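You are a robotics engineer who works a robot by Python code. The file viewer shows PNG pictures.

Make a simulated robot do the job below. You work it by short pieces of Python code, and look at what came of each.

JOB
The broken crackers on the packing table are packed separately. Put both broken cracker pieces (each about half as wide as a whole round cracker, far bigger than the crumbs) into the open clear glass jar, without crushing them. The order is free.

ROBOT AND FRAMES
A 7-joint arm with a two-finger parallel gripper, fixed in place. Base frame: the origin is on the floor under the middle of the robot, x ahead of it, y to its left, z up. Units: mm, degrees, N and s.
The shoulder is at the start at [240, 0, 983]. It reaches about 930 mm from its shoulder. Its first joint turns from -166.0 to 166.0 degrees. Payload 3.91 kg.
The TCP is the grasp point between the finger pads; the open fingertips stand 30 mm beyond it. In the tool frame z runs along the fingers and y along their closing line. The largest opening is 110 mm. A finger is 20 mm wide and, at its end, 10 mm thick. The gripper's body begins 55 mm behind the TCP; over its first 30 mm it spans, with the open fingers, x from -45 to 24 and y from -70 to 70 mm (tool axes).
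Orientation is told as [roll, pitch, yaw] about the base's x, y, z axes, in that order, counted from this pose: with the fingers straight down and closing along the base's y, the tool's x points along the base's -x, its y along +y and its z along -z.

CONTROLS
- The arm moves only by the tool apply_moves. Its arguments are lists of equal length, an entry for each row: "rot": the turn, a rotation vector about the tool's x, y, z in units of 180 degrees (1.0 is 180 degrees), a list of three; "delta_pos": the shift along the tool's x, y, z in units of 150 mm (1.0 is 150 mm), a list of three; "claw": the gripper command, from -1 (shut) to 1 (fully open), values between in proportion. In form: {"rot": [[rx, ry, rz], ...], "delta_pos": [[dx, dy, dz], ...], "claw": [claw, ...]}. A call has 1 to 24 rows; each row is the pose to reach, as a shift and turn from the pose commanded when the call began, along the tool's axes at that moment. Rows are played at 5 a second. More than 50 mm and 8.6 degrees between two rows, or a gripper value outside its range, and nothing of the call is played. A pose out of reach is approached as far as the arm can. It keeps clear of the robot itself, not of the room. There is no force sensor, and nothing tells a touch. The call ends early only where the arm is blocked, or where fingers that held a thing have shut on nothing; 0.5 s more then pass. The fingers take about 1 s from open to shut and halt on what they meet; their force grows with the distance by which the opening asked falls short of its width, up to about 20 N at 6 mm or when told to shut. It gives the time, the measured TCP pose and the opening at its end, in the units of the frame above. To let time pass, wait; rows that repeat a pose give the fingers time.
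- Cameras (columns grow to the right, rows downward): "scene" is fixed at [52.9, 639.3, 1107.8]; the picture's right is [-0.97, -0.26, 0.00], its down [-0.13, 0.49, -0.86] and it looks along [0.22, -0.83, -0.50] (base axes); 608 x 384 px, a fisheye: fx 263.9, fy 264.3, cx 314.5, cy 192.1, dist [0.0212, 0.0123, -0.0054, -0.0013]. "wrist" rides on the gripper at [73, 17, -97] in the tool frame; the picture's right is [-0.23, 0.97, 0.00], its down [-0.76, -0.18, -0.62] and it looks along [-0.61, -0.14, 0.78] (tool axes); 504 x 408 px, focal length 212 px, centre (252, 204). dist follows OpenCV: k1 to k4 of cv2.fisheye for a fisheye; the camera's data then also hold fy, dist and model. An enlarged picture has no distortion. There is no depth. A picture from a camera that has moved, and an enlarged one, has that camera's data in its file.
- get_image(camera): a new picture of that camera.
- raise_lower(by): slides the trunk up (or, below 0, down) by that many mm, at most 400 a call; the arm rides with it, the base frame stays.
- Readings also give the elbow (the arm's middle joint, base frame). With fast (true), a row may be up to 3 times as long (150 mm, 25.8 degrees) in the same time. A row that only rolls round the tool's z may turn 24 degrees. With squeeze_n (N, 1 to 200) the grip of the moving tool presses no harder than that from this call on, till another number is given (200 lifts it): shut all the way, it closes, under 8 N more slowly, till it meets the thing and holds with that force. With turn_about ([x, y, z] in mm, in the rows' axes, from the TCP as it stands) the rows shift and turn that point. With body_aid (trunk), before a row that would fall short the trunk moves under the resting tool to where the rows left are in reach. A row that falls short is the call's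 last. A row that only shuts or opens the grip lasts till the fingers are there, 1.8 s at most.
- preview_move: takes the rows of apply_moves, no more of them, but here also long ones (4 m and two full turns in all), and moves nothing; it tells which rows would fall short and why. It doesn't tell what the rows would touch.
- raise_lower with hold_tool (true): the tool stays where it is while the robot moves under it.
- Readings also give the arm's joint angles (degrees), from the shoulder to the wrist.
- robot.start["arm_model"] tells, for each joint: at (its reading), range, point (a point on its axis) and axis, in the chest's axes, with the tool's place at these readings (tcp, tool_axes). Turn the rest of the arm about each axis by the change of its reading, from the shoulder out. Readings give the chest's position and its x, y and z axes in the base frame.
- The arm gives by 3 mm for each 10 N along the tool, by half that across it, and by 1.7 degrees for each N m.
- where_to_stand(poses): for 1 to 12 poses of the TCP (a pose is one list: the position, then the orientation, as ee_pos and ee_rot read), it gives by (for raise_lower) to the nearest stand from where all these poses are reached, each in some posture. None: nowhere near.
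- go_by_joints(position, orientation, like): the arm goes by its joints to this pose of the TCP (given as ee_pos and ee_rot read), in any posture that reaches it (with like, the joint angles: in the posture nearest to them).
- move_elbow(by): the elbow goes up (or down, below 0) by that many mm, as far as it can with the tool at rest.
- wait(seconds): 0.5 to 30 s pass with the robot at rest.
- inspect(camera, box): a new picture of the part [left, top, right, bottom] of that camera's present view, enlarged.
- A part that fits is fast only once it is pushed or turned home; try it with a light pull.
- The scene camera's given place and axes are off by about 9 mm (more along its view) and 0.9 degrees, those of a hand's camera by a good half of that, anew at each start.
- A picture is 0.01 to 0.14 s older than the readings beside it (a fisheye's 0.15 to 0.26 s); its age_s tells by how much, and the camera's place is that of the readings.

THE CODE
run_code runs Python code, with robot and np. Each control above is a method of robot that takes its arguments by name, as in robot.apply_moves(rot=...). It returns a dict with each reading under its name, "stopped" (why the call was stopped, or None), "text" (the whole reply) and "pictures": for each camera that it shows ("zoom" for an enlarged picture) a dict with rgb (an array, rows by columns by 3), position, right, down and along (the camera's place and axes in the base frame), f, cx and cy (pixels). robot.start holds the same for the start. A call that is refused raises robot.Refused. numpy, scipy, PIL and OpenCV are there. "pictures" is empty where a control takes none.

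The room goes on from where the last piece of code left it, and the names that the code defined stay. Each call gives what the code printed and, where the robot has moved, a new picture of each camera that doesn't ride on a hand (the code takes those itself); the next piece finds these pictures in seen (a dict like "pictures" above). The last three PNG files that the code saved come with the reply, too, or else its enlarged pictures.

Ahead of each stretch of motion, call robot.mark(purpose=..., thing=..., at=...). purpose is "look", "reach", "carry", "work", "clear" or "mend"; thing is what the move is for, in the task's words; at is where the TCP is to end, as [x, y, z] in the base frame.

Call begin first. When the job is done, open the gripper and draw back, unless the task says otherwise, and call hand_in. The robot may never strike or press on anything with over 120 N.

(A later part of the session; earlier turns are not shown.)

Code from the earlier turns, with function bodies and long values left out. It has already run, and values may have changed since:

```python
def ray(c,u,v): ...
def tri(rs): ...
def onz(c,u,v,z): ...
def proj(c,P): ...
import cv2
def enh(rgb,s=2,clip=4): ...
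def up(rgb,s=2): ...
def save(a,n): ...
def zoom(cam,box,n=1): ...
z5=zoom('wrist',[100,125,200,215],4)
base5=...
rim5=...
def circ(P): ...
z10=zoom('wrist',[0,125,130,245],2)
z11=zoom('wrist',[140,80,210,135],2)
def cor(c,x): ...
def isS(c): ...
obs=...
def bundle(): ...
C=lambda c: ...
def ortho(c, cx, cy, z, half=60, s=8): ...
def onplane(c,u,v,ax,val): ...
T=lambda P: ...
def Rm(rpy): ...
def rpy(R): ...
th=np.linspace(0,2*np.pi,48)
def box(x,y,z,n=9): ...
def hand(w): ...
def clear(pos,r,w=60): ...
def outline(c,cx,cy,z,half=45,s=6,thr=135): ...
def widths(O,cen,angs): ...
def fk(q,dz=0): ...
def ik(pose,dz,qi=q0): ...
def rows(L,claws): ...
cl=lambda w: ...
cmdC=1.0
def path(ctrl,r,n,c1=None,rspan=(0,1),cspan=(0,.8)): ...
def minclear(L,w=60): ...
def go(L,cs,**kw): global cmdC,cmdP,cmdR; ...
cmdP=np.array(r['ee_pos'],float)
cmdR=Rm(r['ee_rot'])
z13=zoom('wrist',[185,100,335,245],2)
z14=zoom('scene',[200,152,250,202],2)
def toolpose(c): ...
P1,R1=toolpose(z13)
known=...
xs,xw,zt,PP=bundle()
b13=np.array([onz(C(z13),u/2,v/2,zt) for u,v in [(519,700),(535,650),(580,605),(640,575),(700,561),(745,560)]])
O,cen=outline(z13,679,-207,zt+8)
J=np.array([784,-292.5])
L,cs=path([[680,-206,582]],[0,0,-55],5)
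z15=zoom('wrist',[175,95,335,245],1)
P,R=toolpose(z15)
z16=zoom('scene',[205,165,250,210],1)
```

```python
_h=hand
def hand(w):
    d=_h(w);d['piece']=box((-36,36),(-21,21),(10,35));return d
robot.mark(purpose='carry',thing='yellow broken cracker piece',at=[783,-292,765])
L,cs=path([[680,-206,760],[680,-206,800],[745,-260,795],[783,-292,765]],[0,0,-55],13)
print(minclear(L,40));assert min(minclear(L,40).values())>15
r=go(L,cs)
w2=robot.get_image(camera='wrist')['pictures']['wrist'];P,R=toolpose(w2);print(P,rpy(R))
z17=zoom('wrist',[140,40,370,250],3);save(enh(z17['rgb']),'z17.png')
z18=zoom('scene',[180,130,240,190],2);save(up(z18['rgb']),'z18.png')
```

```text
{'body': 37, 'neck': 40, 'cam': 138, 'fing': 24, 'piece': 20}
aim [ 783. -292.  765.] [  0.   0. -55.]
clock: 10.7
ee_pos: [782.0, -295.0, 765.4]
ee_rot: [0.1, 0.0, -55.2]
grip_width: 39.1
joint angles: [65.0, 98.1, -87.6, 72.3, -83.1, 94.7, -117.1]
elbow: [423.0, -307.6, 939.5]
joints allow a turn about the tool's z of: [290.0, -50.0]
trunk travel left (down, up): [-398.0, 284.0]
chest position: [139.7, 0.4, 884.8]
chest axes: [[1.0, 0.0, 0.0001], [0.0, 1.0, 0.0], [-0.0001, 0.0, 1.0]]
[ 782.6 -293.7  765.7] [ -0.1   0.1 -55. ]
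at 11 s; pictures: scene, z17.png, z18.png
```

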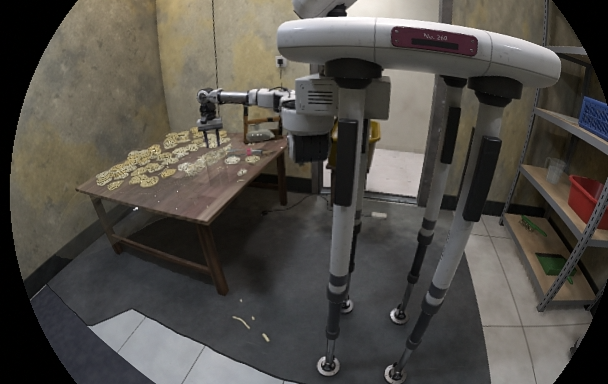

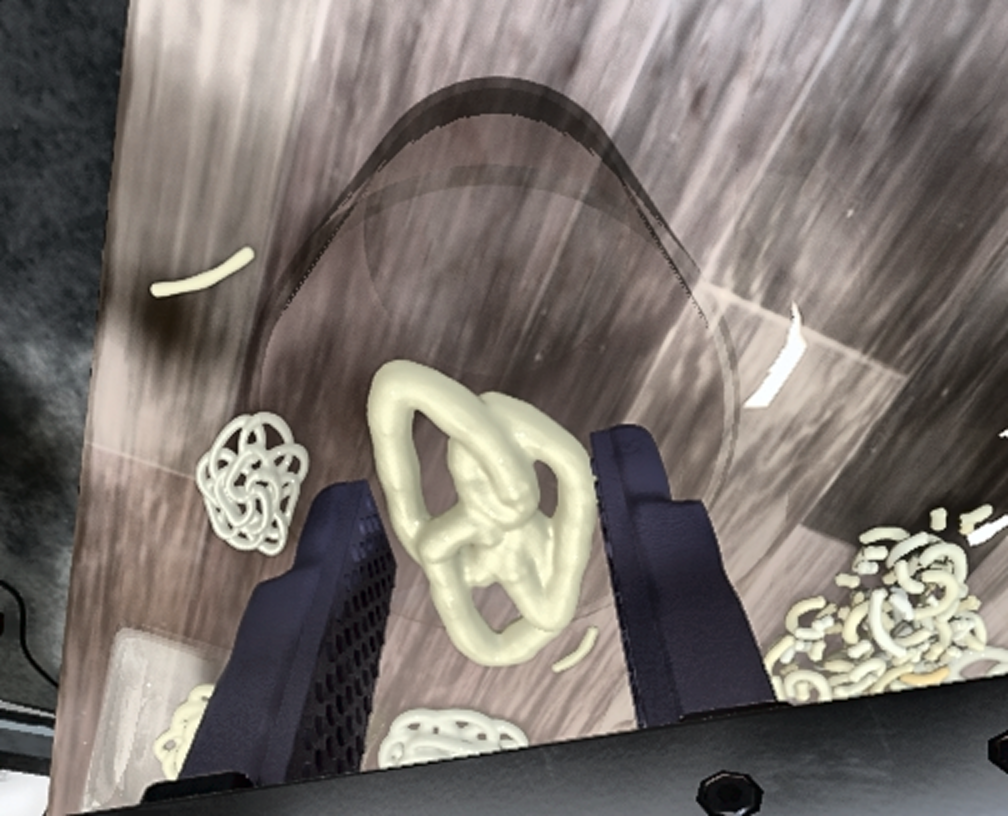

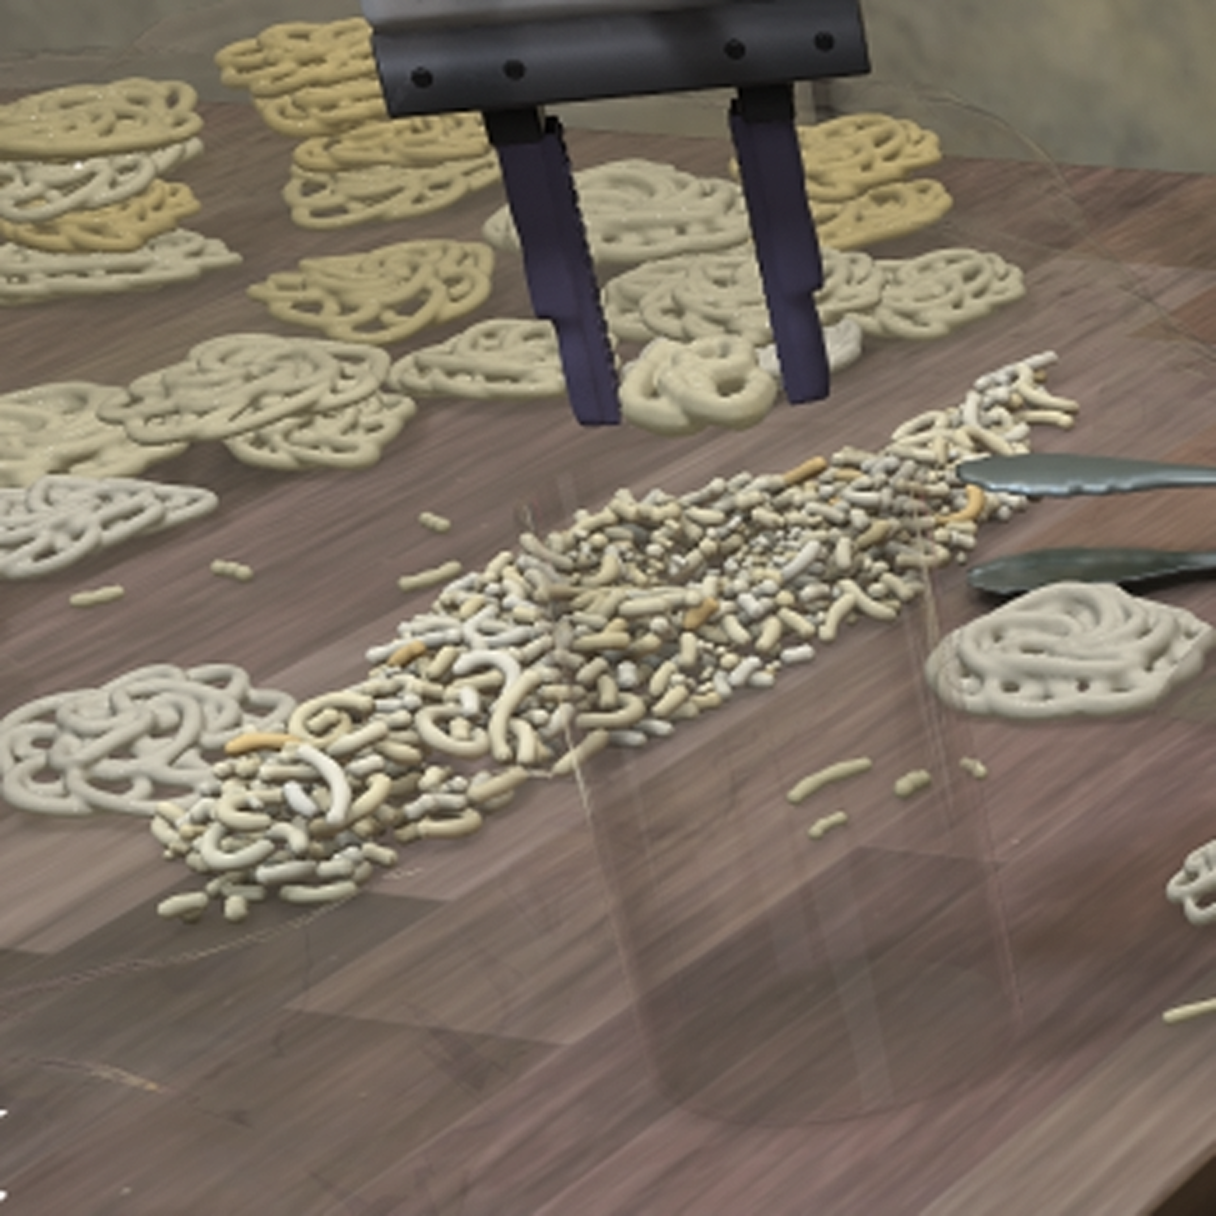

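```python
obs['s1'][2].append((z17,248,254));obs['s2'][2].append((z17,157,290))
P2,R2=toolpose(z17)
known+=[(P2+R2@[10,19.6,30],z18,622,423),(P2+R2@[10,-19.6,30],z18,789,404)]
xs,xw,zt,PP=bundle()
ro=np.array([(500,163),(430,176),(365,203),(251,380),(739,400),(728,480),(590,614),(410,618)])/2
ri=np.array([(500,185),(430,195),(370,218),(262,380),(724,400),(715,480),(600,206)])/2
for h in (704,707,710,713,716):
    print(h,*circ(np.array([onz(C(z17),*q,h) for q in ro])),*circ(np.array([onz(C(z17),*q,h) for q in ri])),*circ(np.array([onz(C(z5),*q,h) for q in rim5])))
print(circ(np.array([onz(C(z5),*q,zt) for q in base5])))
ze=dict(z17);ze['rgb']=enh(z17['rgb'],1)
save(ortho(ze,783,-293,710.5,70,7),'o.png')
z19=zoom('wrist',[160,135,220,195],2);save(up(z19['rgb']),'z19.png')
save(np.hstack([ortho(z10,725,-415,zt+7,50,6),ortho(z19,725,-415,zt+7,50,6)]),'o2.png')
O,cen=outline(z19,725,-415,zt+7);print(cen);widths(O,cen,range(-5,20,5))
```

```text
scene [-1.01, 3.5, 5.62, 1.14, -0.29, 0.49] wrist [2.22, 2.35, -4.97, -0.16, -0.29, -0.52] zt 548.9314530986076 +- 0.9531522467866395 cost 15.429647563319866 1.9034544587129365
704 [ 784.2 -295.8   51.9] 0.6045851060946106 [ 784.  -296.1   49.3] 0.6123632721807724 [ 787.3 -299.3   49.6] 1.3246610520477802
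707 [ 783.7 -294.5   51. ] 0.5935490880709153 [ 783.5 -294.7   48.4] 0.6011852724882729 [ 785.6 -296.7   49.1] 1.31309370579023
710 [ 783.2 -293.1   50. ] 0.5825130702772938 [ 783.  -293.4   47.5] 0.59000727296322 [ 783.9 -294.2   48.7] 1.3015263601515628
713 [ 782.6 -291.8   49.1] 0.5714770522232939 [ 782.5 -292.1   46.6] 0.5788292733748719 [ 782.2 -291.7   48.3] 1.289959014450254
716 [ 782.1 -290.5   48.1] 0.5604410343616735 [ 782.  -290.7   45.7] 0.5676512738203527 [ 780.6 -289.2   47.8] 1.278391668415921
(array([ 784.2, -292.8,   48.8]), np.float64(1.2221487556866961))
[ 722.2 -419. ]
-5 w 43.7 mid -1.3 len -32.8..34.5 hi -25..-17 lo -5..2
0 w 42.0 mid -2.2 len -33.0..34.5 hi -24..19 lo -4..3
5 w 43.6 mid -1.5 len -33.0..34.4 hi 11..19 lo -4..3
10 w 45.0 mid -0.8 len -33.0..34.0 hi 12..18 lo -3..4
15 w 46.2 mid -0.2 len -33.6..33.5 hi 11..17 lo -3..4
at 11 s; pictures: o.png, z19.png, o2.png
```

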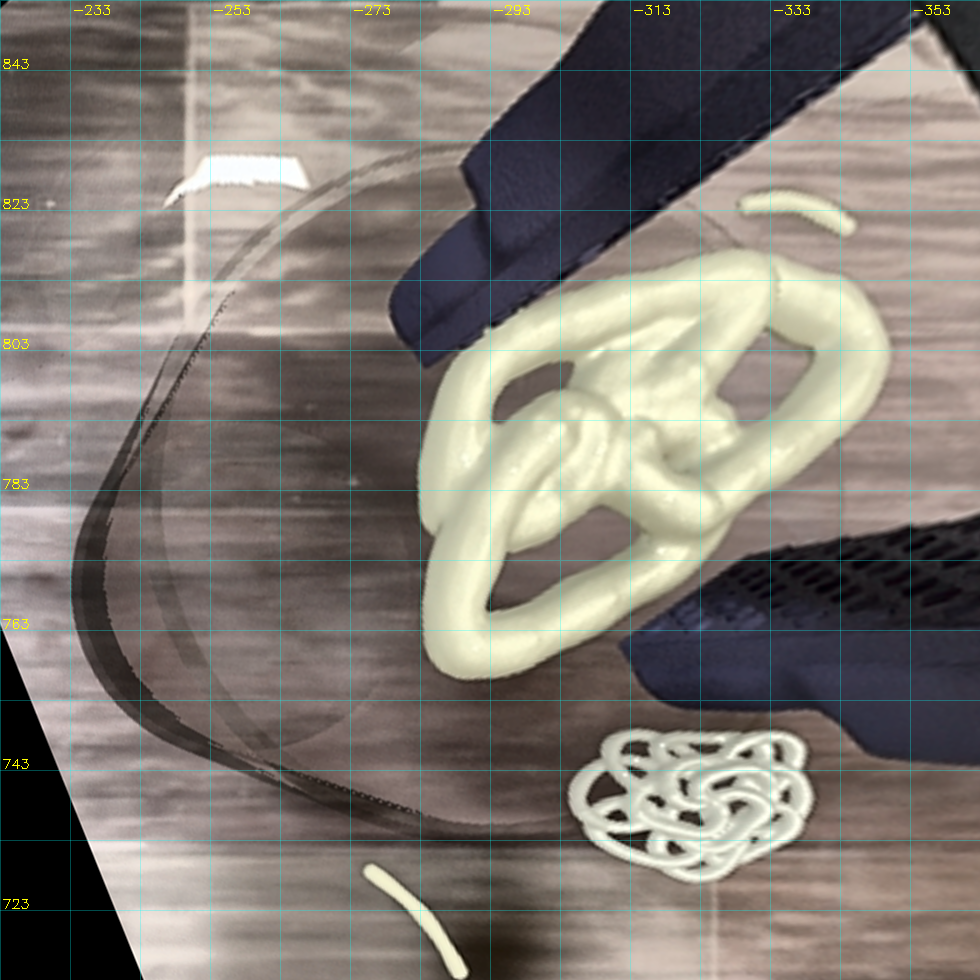

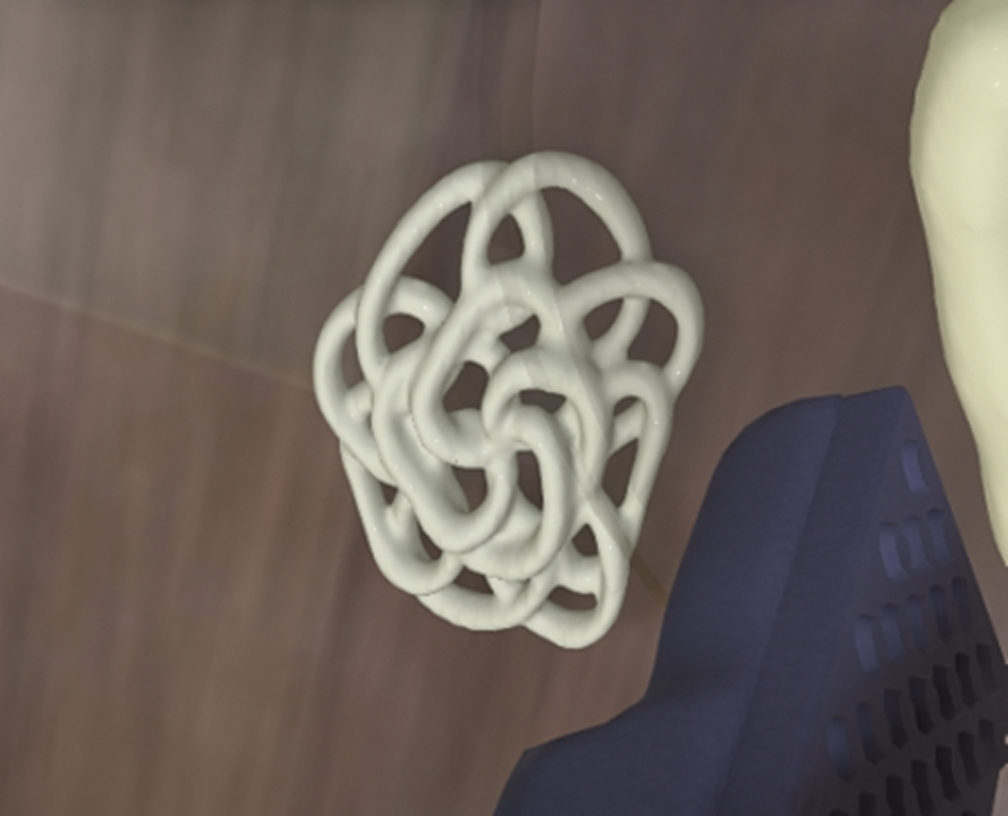

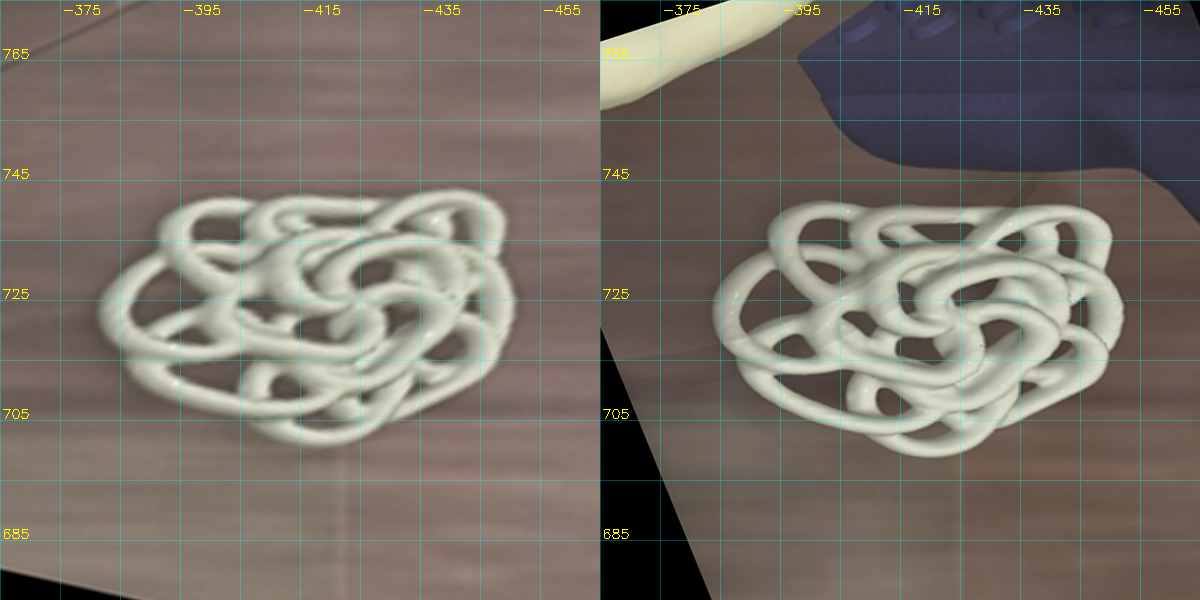

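```python
J=np.array([783,-292.3]);rimz=712.5
robot.mark(purpose='carry',thing='yellow broken cracker piece',at=[783,-291,665])
L,cs=path([[783,-290.8,740],[783,-290.8,664.5]],[0,0,-55],8)
L.append(L[-1]);cs.append(cl(46))
r=go(L,cs)
z20=zoom('wrist',[110,20,400,260],2);save(up(z20['rgb']),'z20.png');P,R=toolpose(z20);print(P,rpy(R))
z21=zoom('scene',[190,140,245,195],2);save(up(z21['rgb']),'z21.png')
```

```text
aim [ 783.  -290.8  664.5] [  0.   0. -55.]
clock: 13.3
ee_pos: [781.4, -292.7, 664.9]
ee_rot: [0.0, 0.0, -55.2]
grip_width: 51.4
joint angles: [65.5, 90.8, -93.3, 74.4, -88.4, 87.1, -116.1]
elbow: [420.9, -310.1, 890.1]
joints allow a turn about the tool's z of: [290.0, -50.0]
trunk travel left (down, up): [-398.0, 284.0]
chest position: [139.7, 0.4, 884.8]
chest axes: [[1.0, 0.0, 0.0], [0.0, 1.0, 0.0], [0.0, 0.0, 1.0]]
[ 782.3 -292.2  663.6] [ -0.1  -0.  -55. ]
at 13 s; pictures: scene, z20.png, z21.png
```

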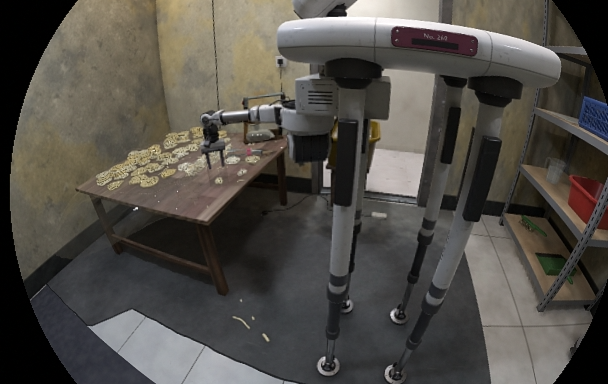

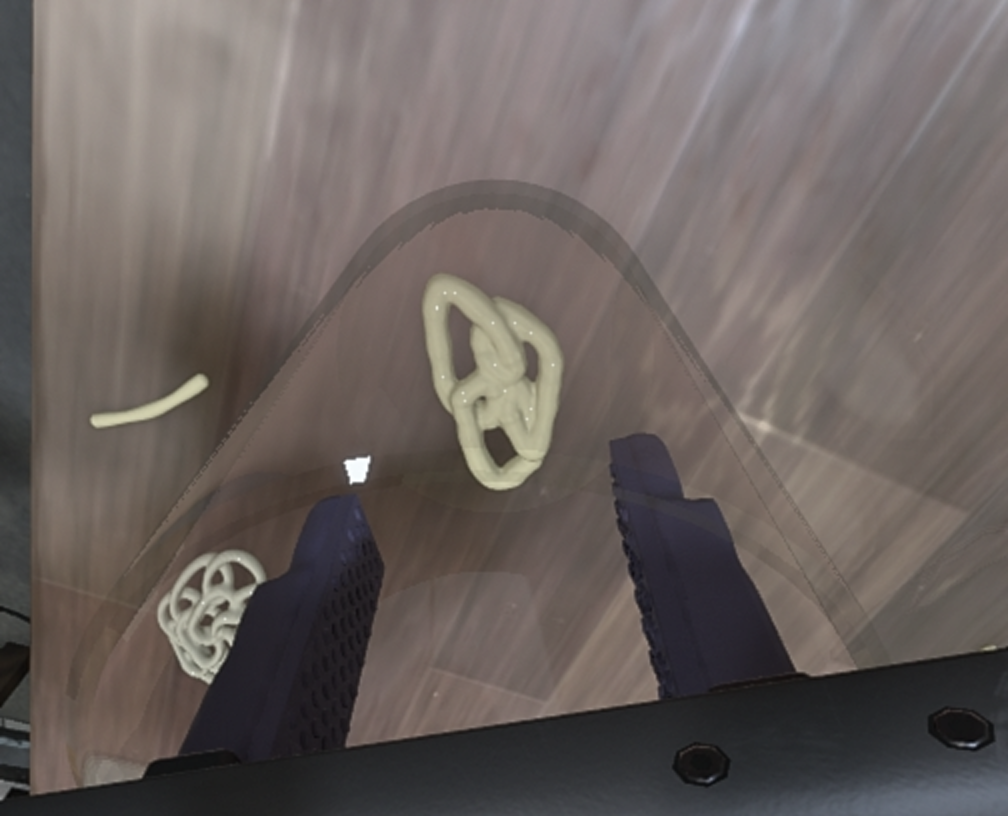

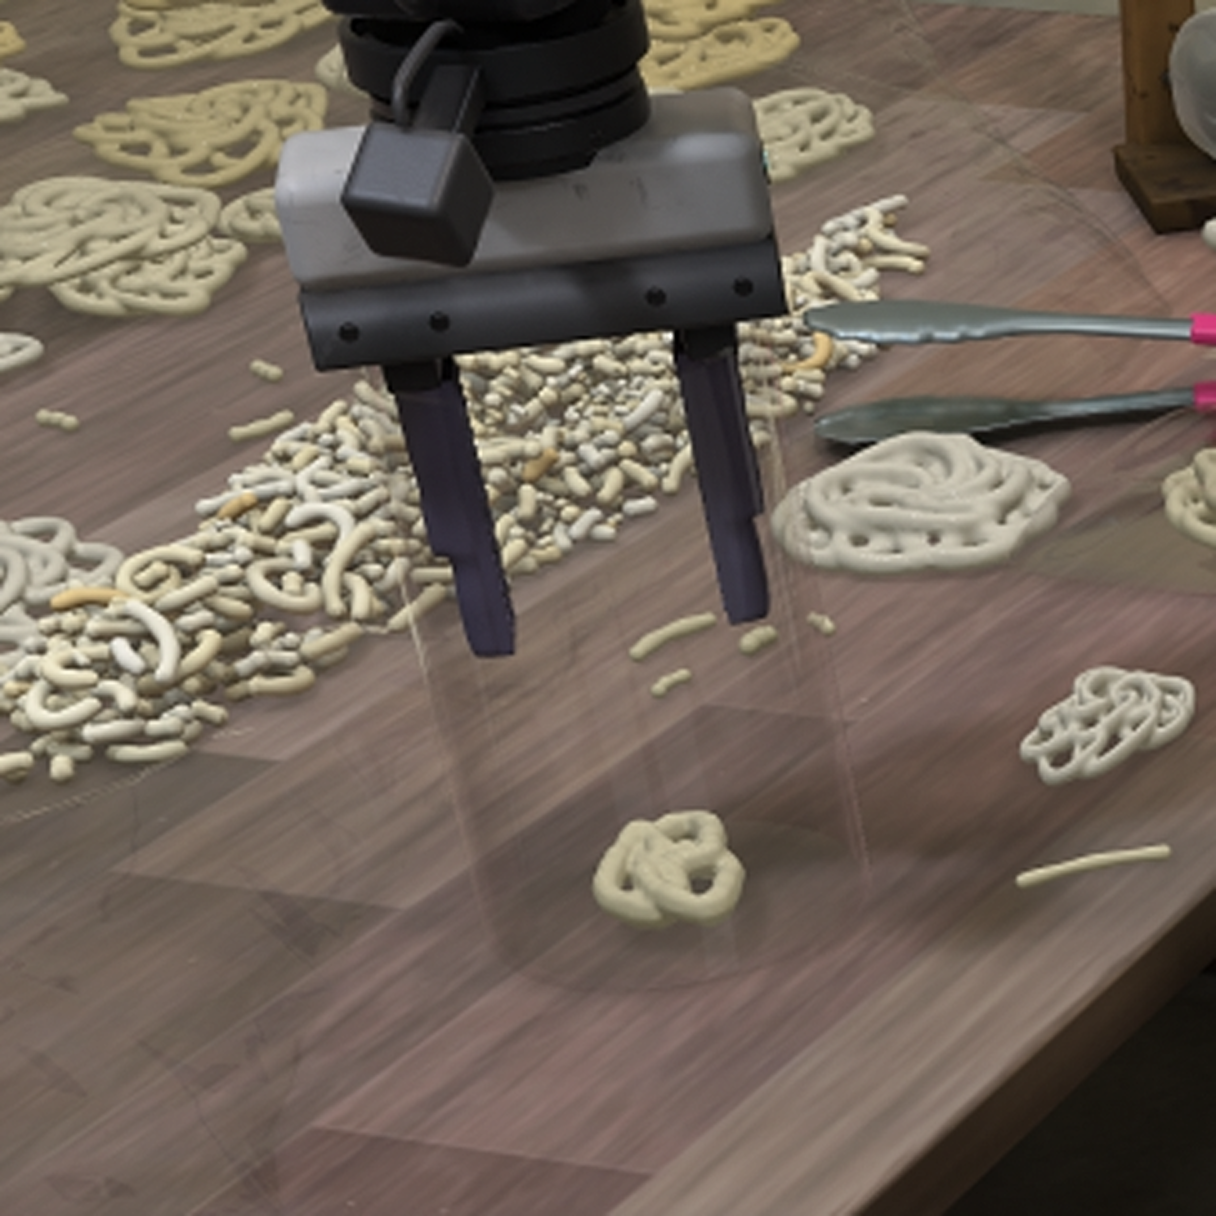

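```python
hp=hand;hand=_h
for le in (14,15,16,17,18):
    r_=[0,le,-90];R=Rm(r_);G=np.array([720.5,-416,551+10*np.sin(np.radians(le))])-30*R[:,2];print(le,G,clear(G,r_,62))
rG=[0,17,-90];RG=Rm(rG);G=np.array([720.5,-416,554])-30*RG[:,2];pre=G-50*RG[:,2]
from scipy.interpolate import PchipInterpolator
def spl(W,n):
    # W: rows of x,y,z,roll,pitch,yaw,claw after the present command
    W=np.array([[*cmdP,*rpy(cmdR),cmdC]]+W,float)
    s=np.r_[0,np.cumsum(np.linalg.norm(np.diff(W[:,:3],axis=0),axis=1))];f=PchipInterpolator(s/s[-1],W)
    t=np.arange(1,n+1)/n;X=f(.4*t+.6*(3*t**2-2*t**3))
    return [(x[:3],Rm(x[3:6])) for x in X],[float(np.clip(c,-1,1)) for c in X[:,6]]
L1,cs1=path([[783,-290.8,755]],[0,0,-55],4)
sv=(cmdP,cmdR,cmdC)
L,cs=spl([[783,-290.8,748,0,0,-55,cmdC],[772,-315,778,0,3,-62,cmdC],[740,-395,768,0,11,-80,cl(62)],[722,-445,700,0,17,-90,cl(62)],[*pre,*rG,cl(62)]],16)
for (P,R),c in zip(L,cs): print(P,rpy(R),round(c,2),clear(P,rpy(R),max(52,(c+1)*55)))
print(robot.preview_move(**rows(L,cs))['text'])
```

```text
14 [ 720.5 -423.3  582.5] {'body': 71, 'neck': 71, 'cam': 15, 'fing': 65}
15 [ 720.5 -423.8  582.6] {'body': 72, 'neck': 74, 'cam': 17, 'fing': 65}
16 [ 720.5 -424.3  582.6] {'body': 74, 'neck': 76, 'cam': 20, 'fing': 65}
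17 [ 720.5 -424.8  582.6] {'body': 75, 'neck': 79, 'cam': 23, 'fing': 65}
18 [ 720.5 -425.3  582.6] {'body': 77, 'neck': 82, 'cam': 26, 'fing': 65}
[ 783.  -290.8  677.8] [  0.   0. -55.] -0.16 {'body': 20, 'neck': 80, 'cam': 66, 'fing': -23}
[ 783.  -290.8  695.3] [  0.   0. -55.] -0.16 {'body': 38, 'neck': 98, 'cam': 81, 'fing': -23}
[ 783.  -290.8  715.6] [  0.   0. -55.] -0.16 {'body': 58, 'neck': 118, 'cam': 99, 'fing': -23}
[ 783.  -290.8  737.2] [  0.   0. -55.] -0.16 {'body': 80, 'neck': 140, 'cam': 119, 'fing': -5}
[ 781.1 -294.9  760.7] [  0.    0.5 -56.2] -0.16 {'body': 103, 'neck': 163, 'cam': 140, 'fing': 18}
[ 771.7 -315.7  778. ] [  0.    3.1 -62.2] -0.16 {'body': 119, 'neck': 179, 'cam': 157, 'fing': 35}
[ 761.  -341.3  776.6] [  0.    5.7 -68.4] -0.08 {'body': 118, 'neck': 178, 'cam': 158, 'fing': 33}
[ 749.  -371.4  772.9] [  0.    8.6 -75. ] 0.06 {'body': 118, 'neck': 178, 'cam': 158, 'fing': 33}
[ 739.3 -396.8  767.4] [  0.   11.2 -80.4] 0.13 {'body': 118, 'neck': 179, 'cam': 156, 'fing': 42}
[ 731.4 -419.2  751.3] [  0.   13.8 -84.9] 0.13 {'body': 116, 'neck': 172, 'cam': 144, 'fing': 57}
[ 725.1 -437.5  725.9] [  0.   16.1 -88.5] 0.13 {'body': 113, 'neck': 162, 'cam': 127, 'fing': 76}
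[ 722.1 -445.   701.1] [  0.  17. -90.] 0.13 {'body': 107, 'neck': 149, 'cam': 109, 'fing': 85}
[ 721.3 -444.8  679.7] [  0.  17. -90.] 0.13 {'body': 99, 'neck': 133, 'cam': 92, 'fing': 85}
[ 720.8 -443.8  659.9] [  0.  17. -90.] 0.13 {'body': 94, 'neck': 120, 'cam': 76, 'fing': 84}
[ 720.5 -441.8  643. ] [  0.  17. -90.] 0.13 {'body': 92, 'neck': 109, 'cam': 63, 'fing': 82}
[ 720.5 -439.4  630.5] [  0.  17. -90.] 0.13 {'body': 90, 'neck': 102, 'cam': 55, 'fing': 79}
every row is in reach
at 13 s; pictures: scene
```

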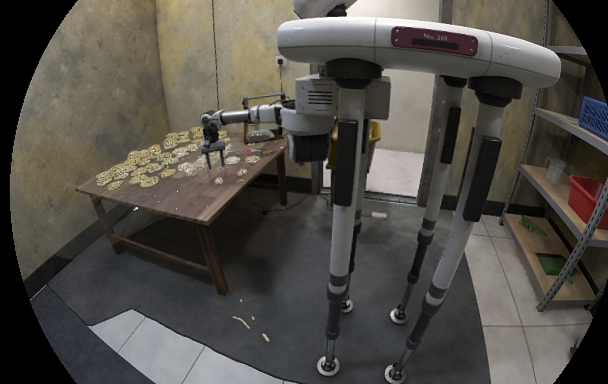

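```python
robot.mark(purpose='clear',thing='yellow broken cracker piece',at=[783,-291,764])
L,cs=path([[783,-290.8,764]],[0,0,-55],5);r=go(L,cs)
robot.mark(purpose='reach',thing='white broken cracker piece',at=pre.round(1).tolist())
L,cs=spl([[768,-325,770,0,3,-63,cl(55)],[740,-395,760,0,11,-80,cl(62)],[722,-442,700,0,17,-90,cl(62)],[*pre,*rG,cl(62)]],11)
print(minclear(L,62));assert min(minclear(L,62).values())>15
r=go(L,cs)
z22=zoom('wrist',[175,90,335,240],2);save(up(z22['rgb']),'z22.png');P,R=toolpose(z22);print(P,rpy(R))
z23=zoom('scene',[195,125,265,195],2);save(up(z23['rgb']),'z23.png')
save(np.hstack([ortho(z19,725,-415,zt+5,50,6),ortho(z22,725,-415,zt+5,50,6)]),'o2.png')
```

```text
aim [ 783.  -290.8  764. ] [  0.   0. -55.]
clock: 14.7
ee_pos: [781.5, -292.2, 765.1]
ee_rot: [0.0, 0.0, -55.2]
grip_width: 46.7
joint angles: [65.1, 98.2, -88.0, 72.8, -82.8, 94.4, -116.7]
elbow: [422.8, -307.8, 937.0]
joints allow a turn about the tool's z of: [290.0, -50.0]
trunk travel left (down, up): [-398.0, 284.0]
chest position: [139.7, 0.4, 884.7]
chest axes: [[1.0, 0.0, 0.0], [0.0, 1.0, 0.0], [0.0, 0.0, 1.0]]
{'body': 90, 'neck': 102, 'cam': 55, 'fing': 24}
aim [ 720.5 -439.4  630.5] [  0.  17. -90.]
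clock: 17.4
ee_pos: [720.2, -440.9, 630.5]
ee_rot: [0.0, 17.2, -90.0]
grip_width: 60.8
joint angles: [67.5, 84.9, -90.2, 42.3, -77.7, 93.4, -115.2]
elbow: [411.7, -314.7, 849.1]
joints allow a turn about the tool's z of: [290.0, -50.0]
trunk travel left (down, up): [-398.0, 284.0]
chest position: [139.7, 0.4, 884.8]
chest axes: [[1.0, 0.0, 0.0001], [0.0, 1.0, 0.0], [-0.0001, 0.0, 1.0]]
[ 721.3 -441.5  630.5] [ -0.   17.2 -89.8]
at 17 s; pictures: scene, z22.png, z23.png, o2.png
```

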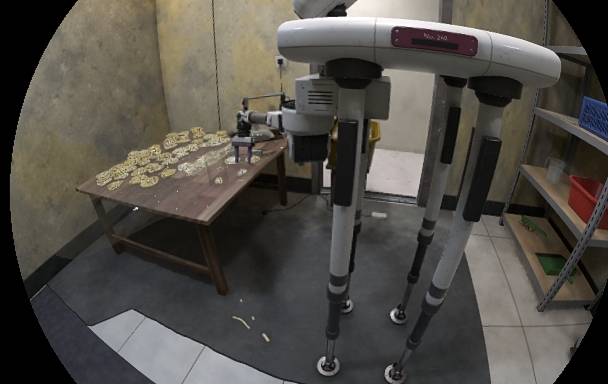

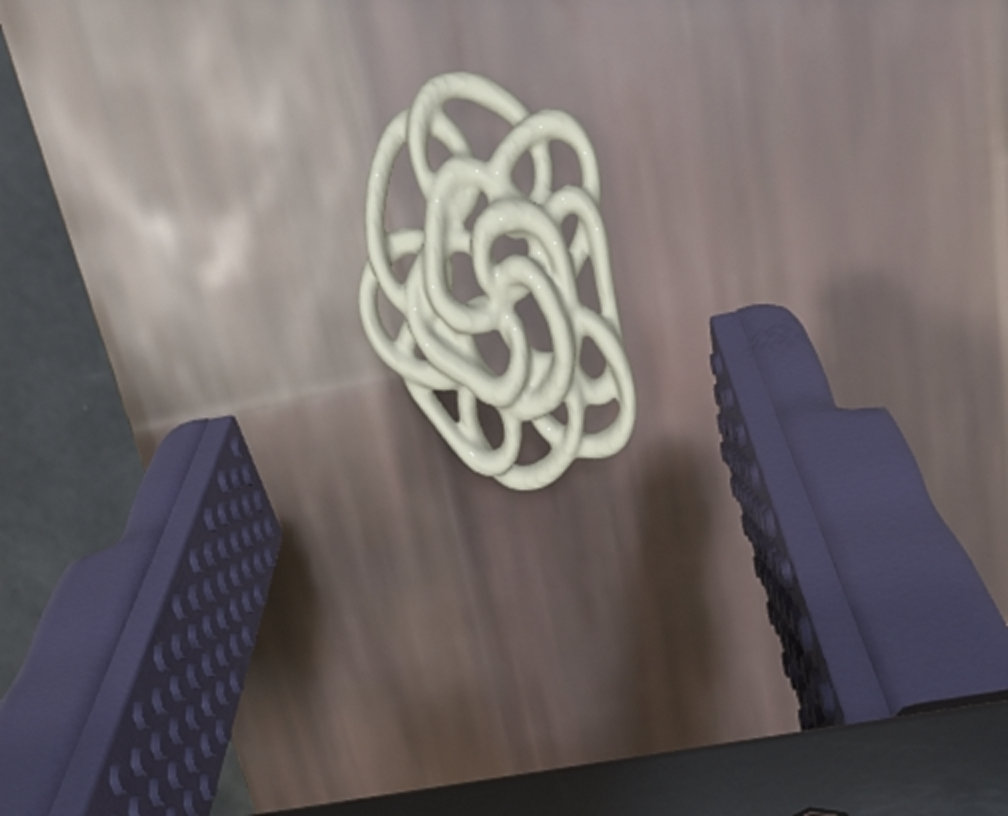

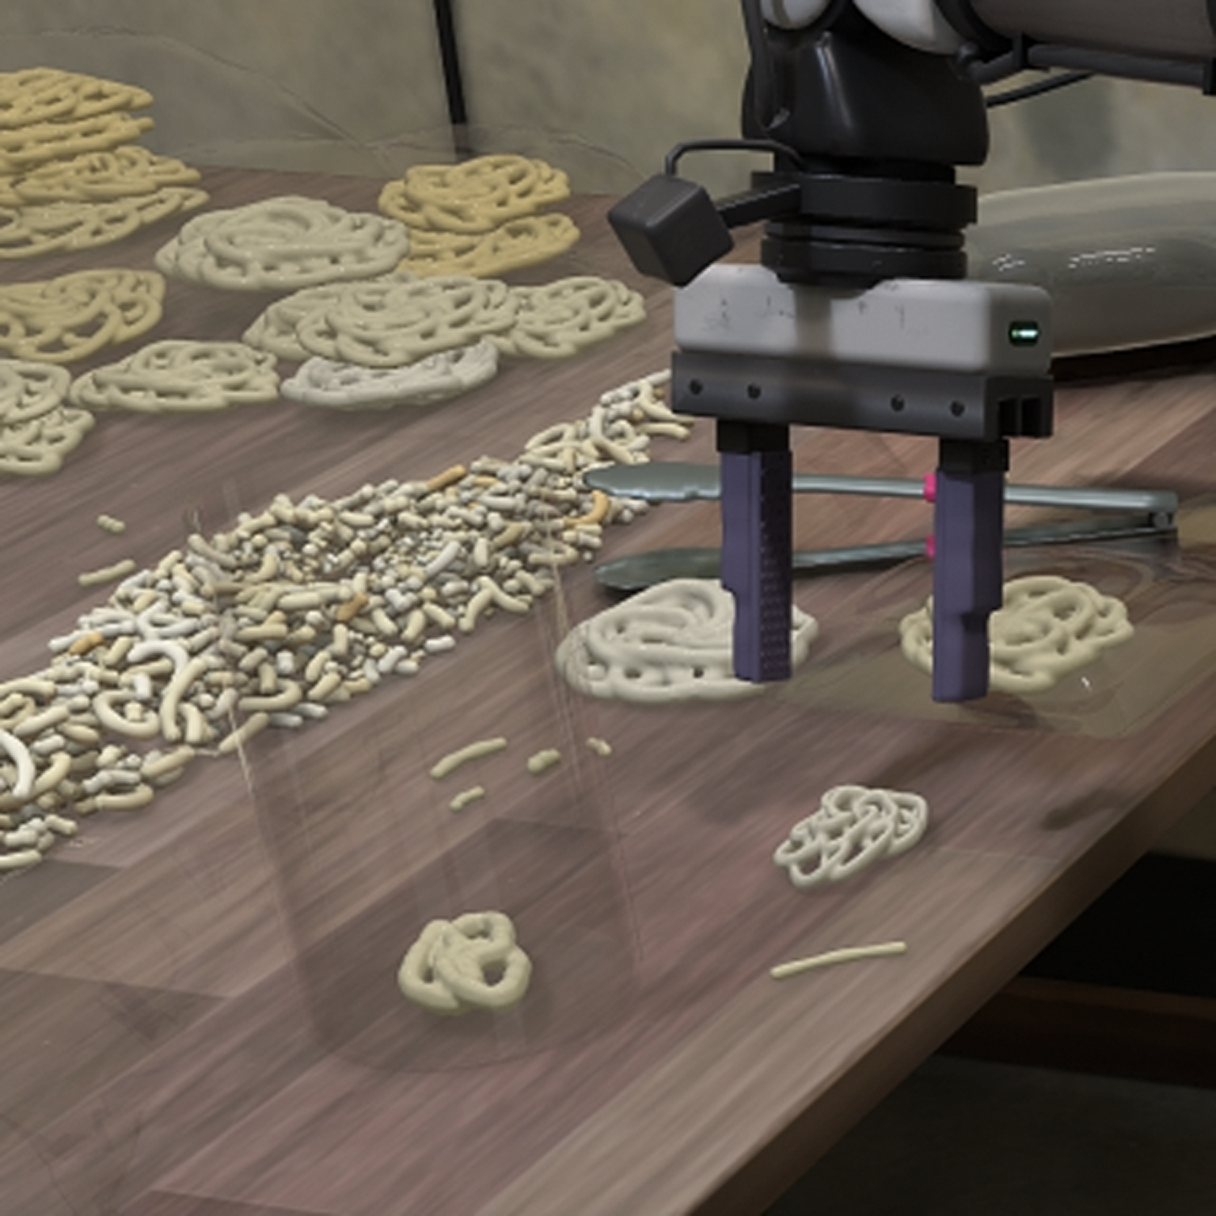

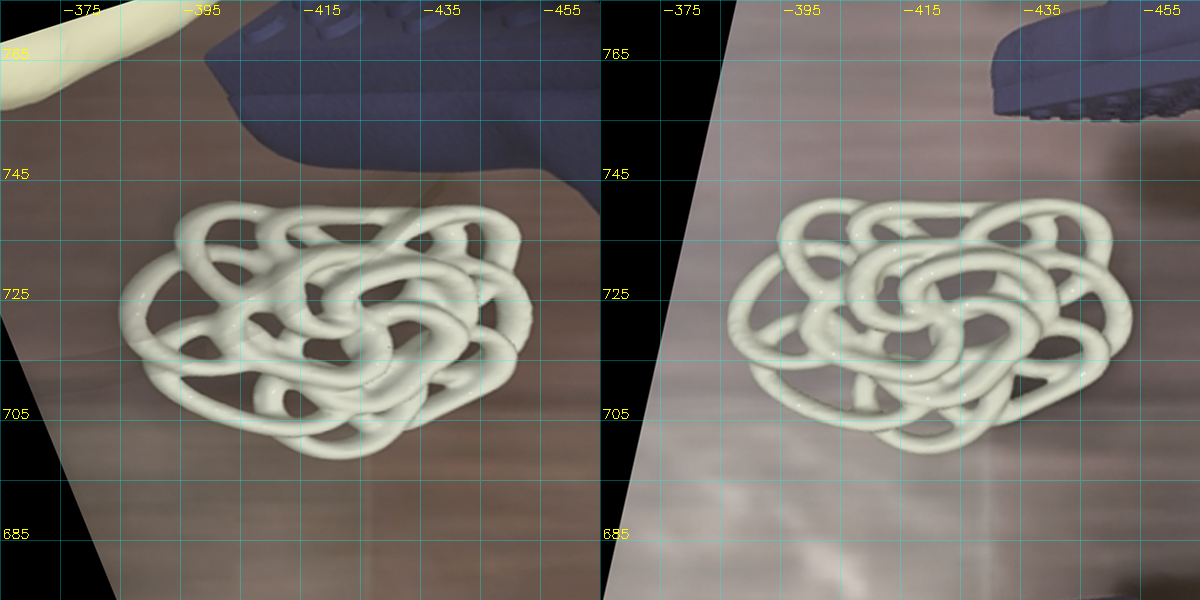

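```python
G=np.array([720.2,-415.4,554])-30*RG[:,2]
robot.mark(purpose='reach',thing='white broken cracker piece',at=G.round(1).tolist())
L,cs=path([G],rG,5)
L.append(L[-1]);cs.append(-1)
r=go(L,cs,squeeze_n=3)
z24=zoom('wrist',[175,90,335,240],2);save(up(z24['rgb']),'z24.png');P,R=toolpose(z24);print(P,rpy(R))
z25=zoom('scene',[200,140,260,200],2);save(up(z25['rgb']),'z25.png')
```

```text
aim [ 720.2 -424.2  582.7] [  0.  17. -90.]
clock: 20.8
ee_pos: [718.6, -426.9, 583.2]
ee_rot: [0.0, 17.2, -90.1]
grip_width: 44.1
joint angles: [68.6, 81.2, -91.8, 45.5, -79.3, 89.4, -113.7]
elbow: [404.1, -317.8, 828.2]
joints allow a turn about the tool's z of: [290.0, -60.0]
trunk travel left (down, up): [-398.0, 284.0]
chest position: [139.7, 0.4, 884.8]
chest axes: [[1.0, 0.0, 0.0], [0.0, 1.0, 0.0], [0.0, 0.0, 1.0]]
[ 718.8 -426.7  582.7] [ -0.   17.1 -89.9]
at 21 s; pictures: scene, z24.png, z25.png
```

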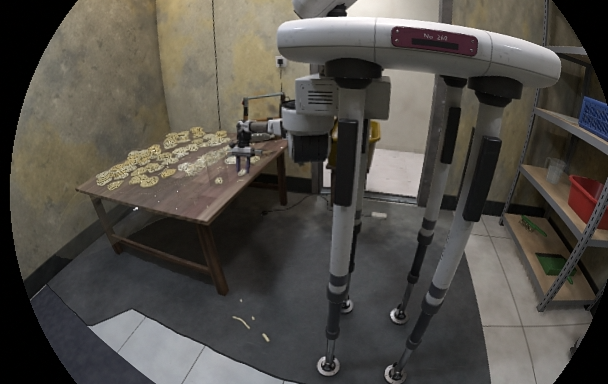

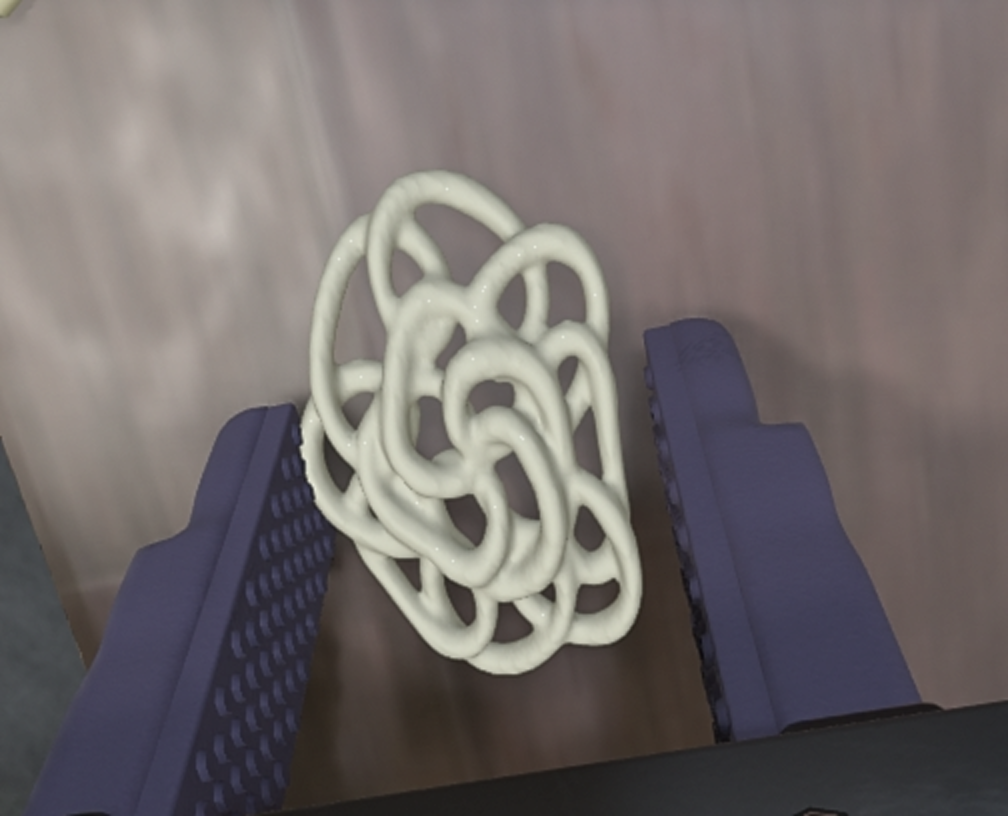

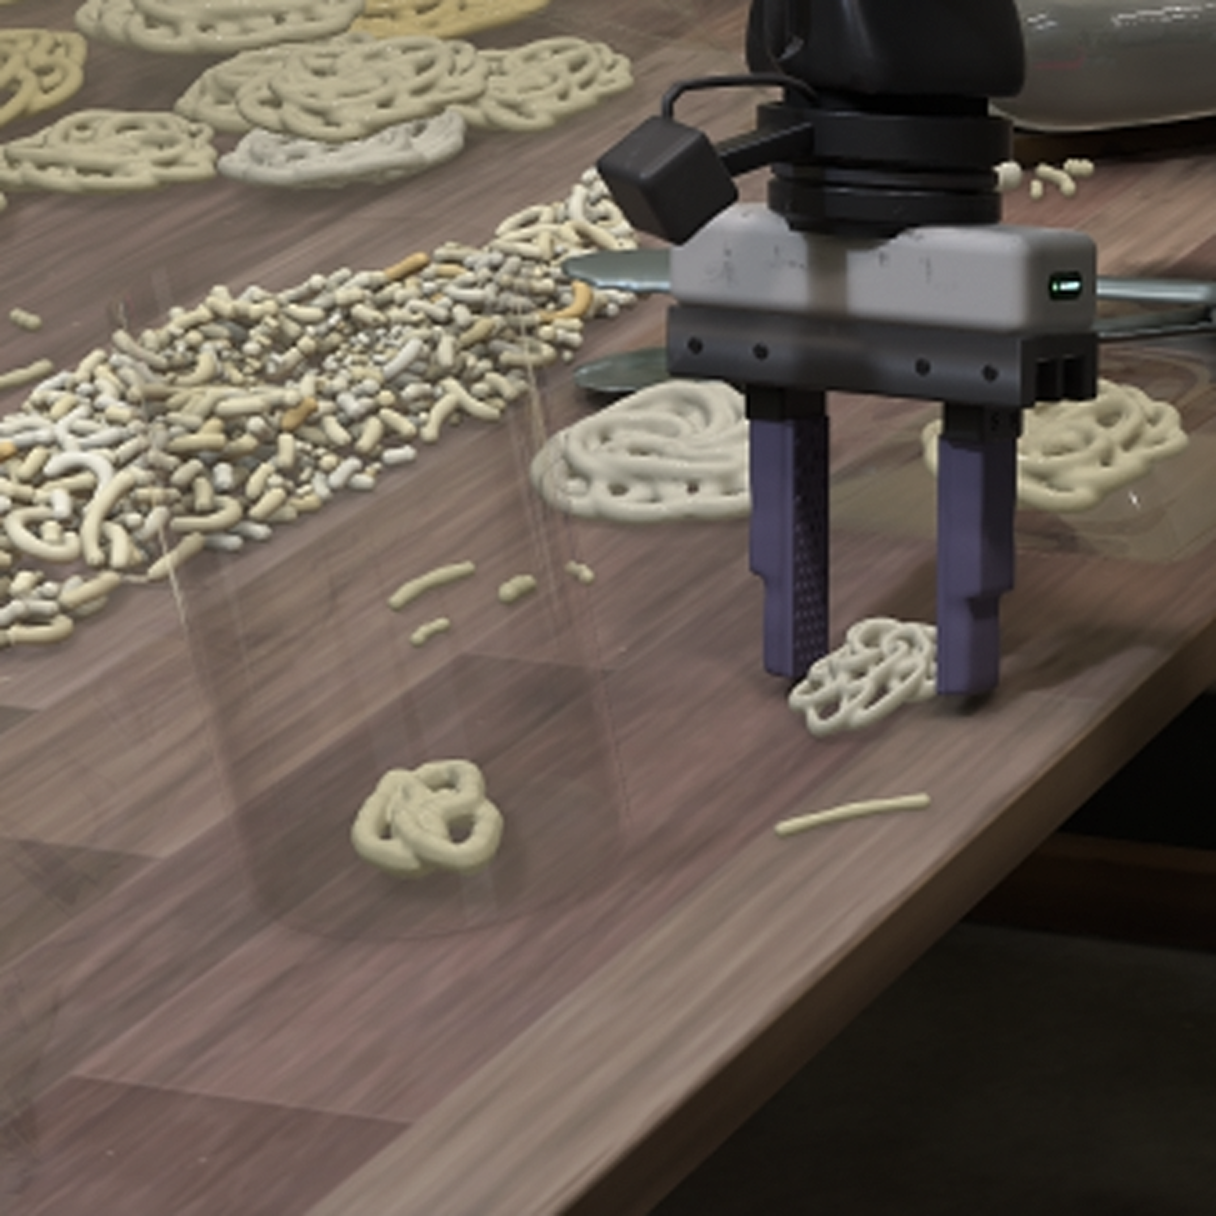

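```python
def hand(w):
    d=_h(w);d['piece']=box((-38,36),(-23,23),(5,45));return d
robot.mark(purpose='carry',thing='white broken cracker piece',at=[783.5,-291,778])
L,cs=spl([[720.2,-428,650,0,17,-90,-1],[724,-420,730,0,14,-90,-1],[745,-375,785,0,8,-90,-1],[770,-320,788,0,2,-90,-1],[783.5,-290.8,778,0,0,-90,-1]],14)
print(minclear(L,45));assert min(minclear(L,45).values())>15
r=go(L,cs)
z26=zoom('wrist',[140,40,370,250],3);save(enh(z26['rgb']),'z26.png');P,R=toolpose(z26);print(P,rpy(R))
z27=zoom('scene',[180,130,240,190],2);save(up(z27['rgb']),'z27.png')
ze=dict(z26);ze['rgb']=enh(z26['rgb'],1)
a=ortho(ze,783,-292.3,712.5,70,7)
for t_ in th: cv2.circle(a,(int(490+46.7*7*np.cos(t_)),int(490+46.7*7*np.sin(t_))),2,(255,0,0),-1)
save(a,'o.png')
```

```text
{'body': 76, 'neck': 80, 'cam': 29, 'fing': 35, 'piece': 20}
aim [ 783.5 -290.8  778. ] [  0.   0. -90.]
clock: 24.1
ee_pos: [781.0, -293.2, 778.7]
ee_rot: [-0.1, -0.1, -90.2]
grip_width: 44.1
joint angles: [65.1, 100.4, -88.8, 72.1, -80.5, 94.3, -82.3]
elbow: [420.4, -306.4, 949.8]
joints allow a turn about the tool's z of: [260.0, -90.0]
trunk travel left (down, up): [-398.0, 284.0]
chest position: [139.7, 0.4, 884.8]
chest axes: [[1.0, 0.0, 0.0001], [0.0, 1.0, 0.0], [-0.0001, 0.0, 1.0]]
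[ 782.3 -291.5  778.1] [ -0.    0.1 -90. ]
at 24 s; pictures: scene, z26.png, z27.png, o.png
```

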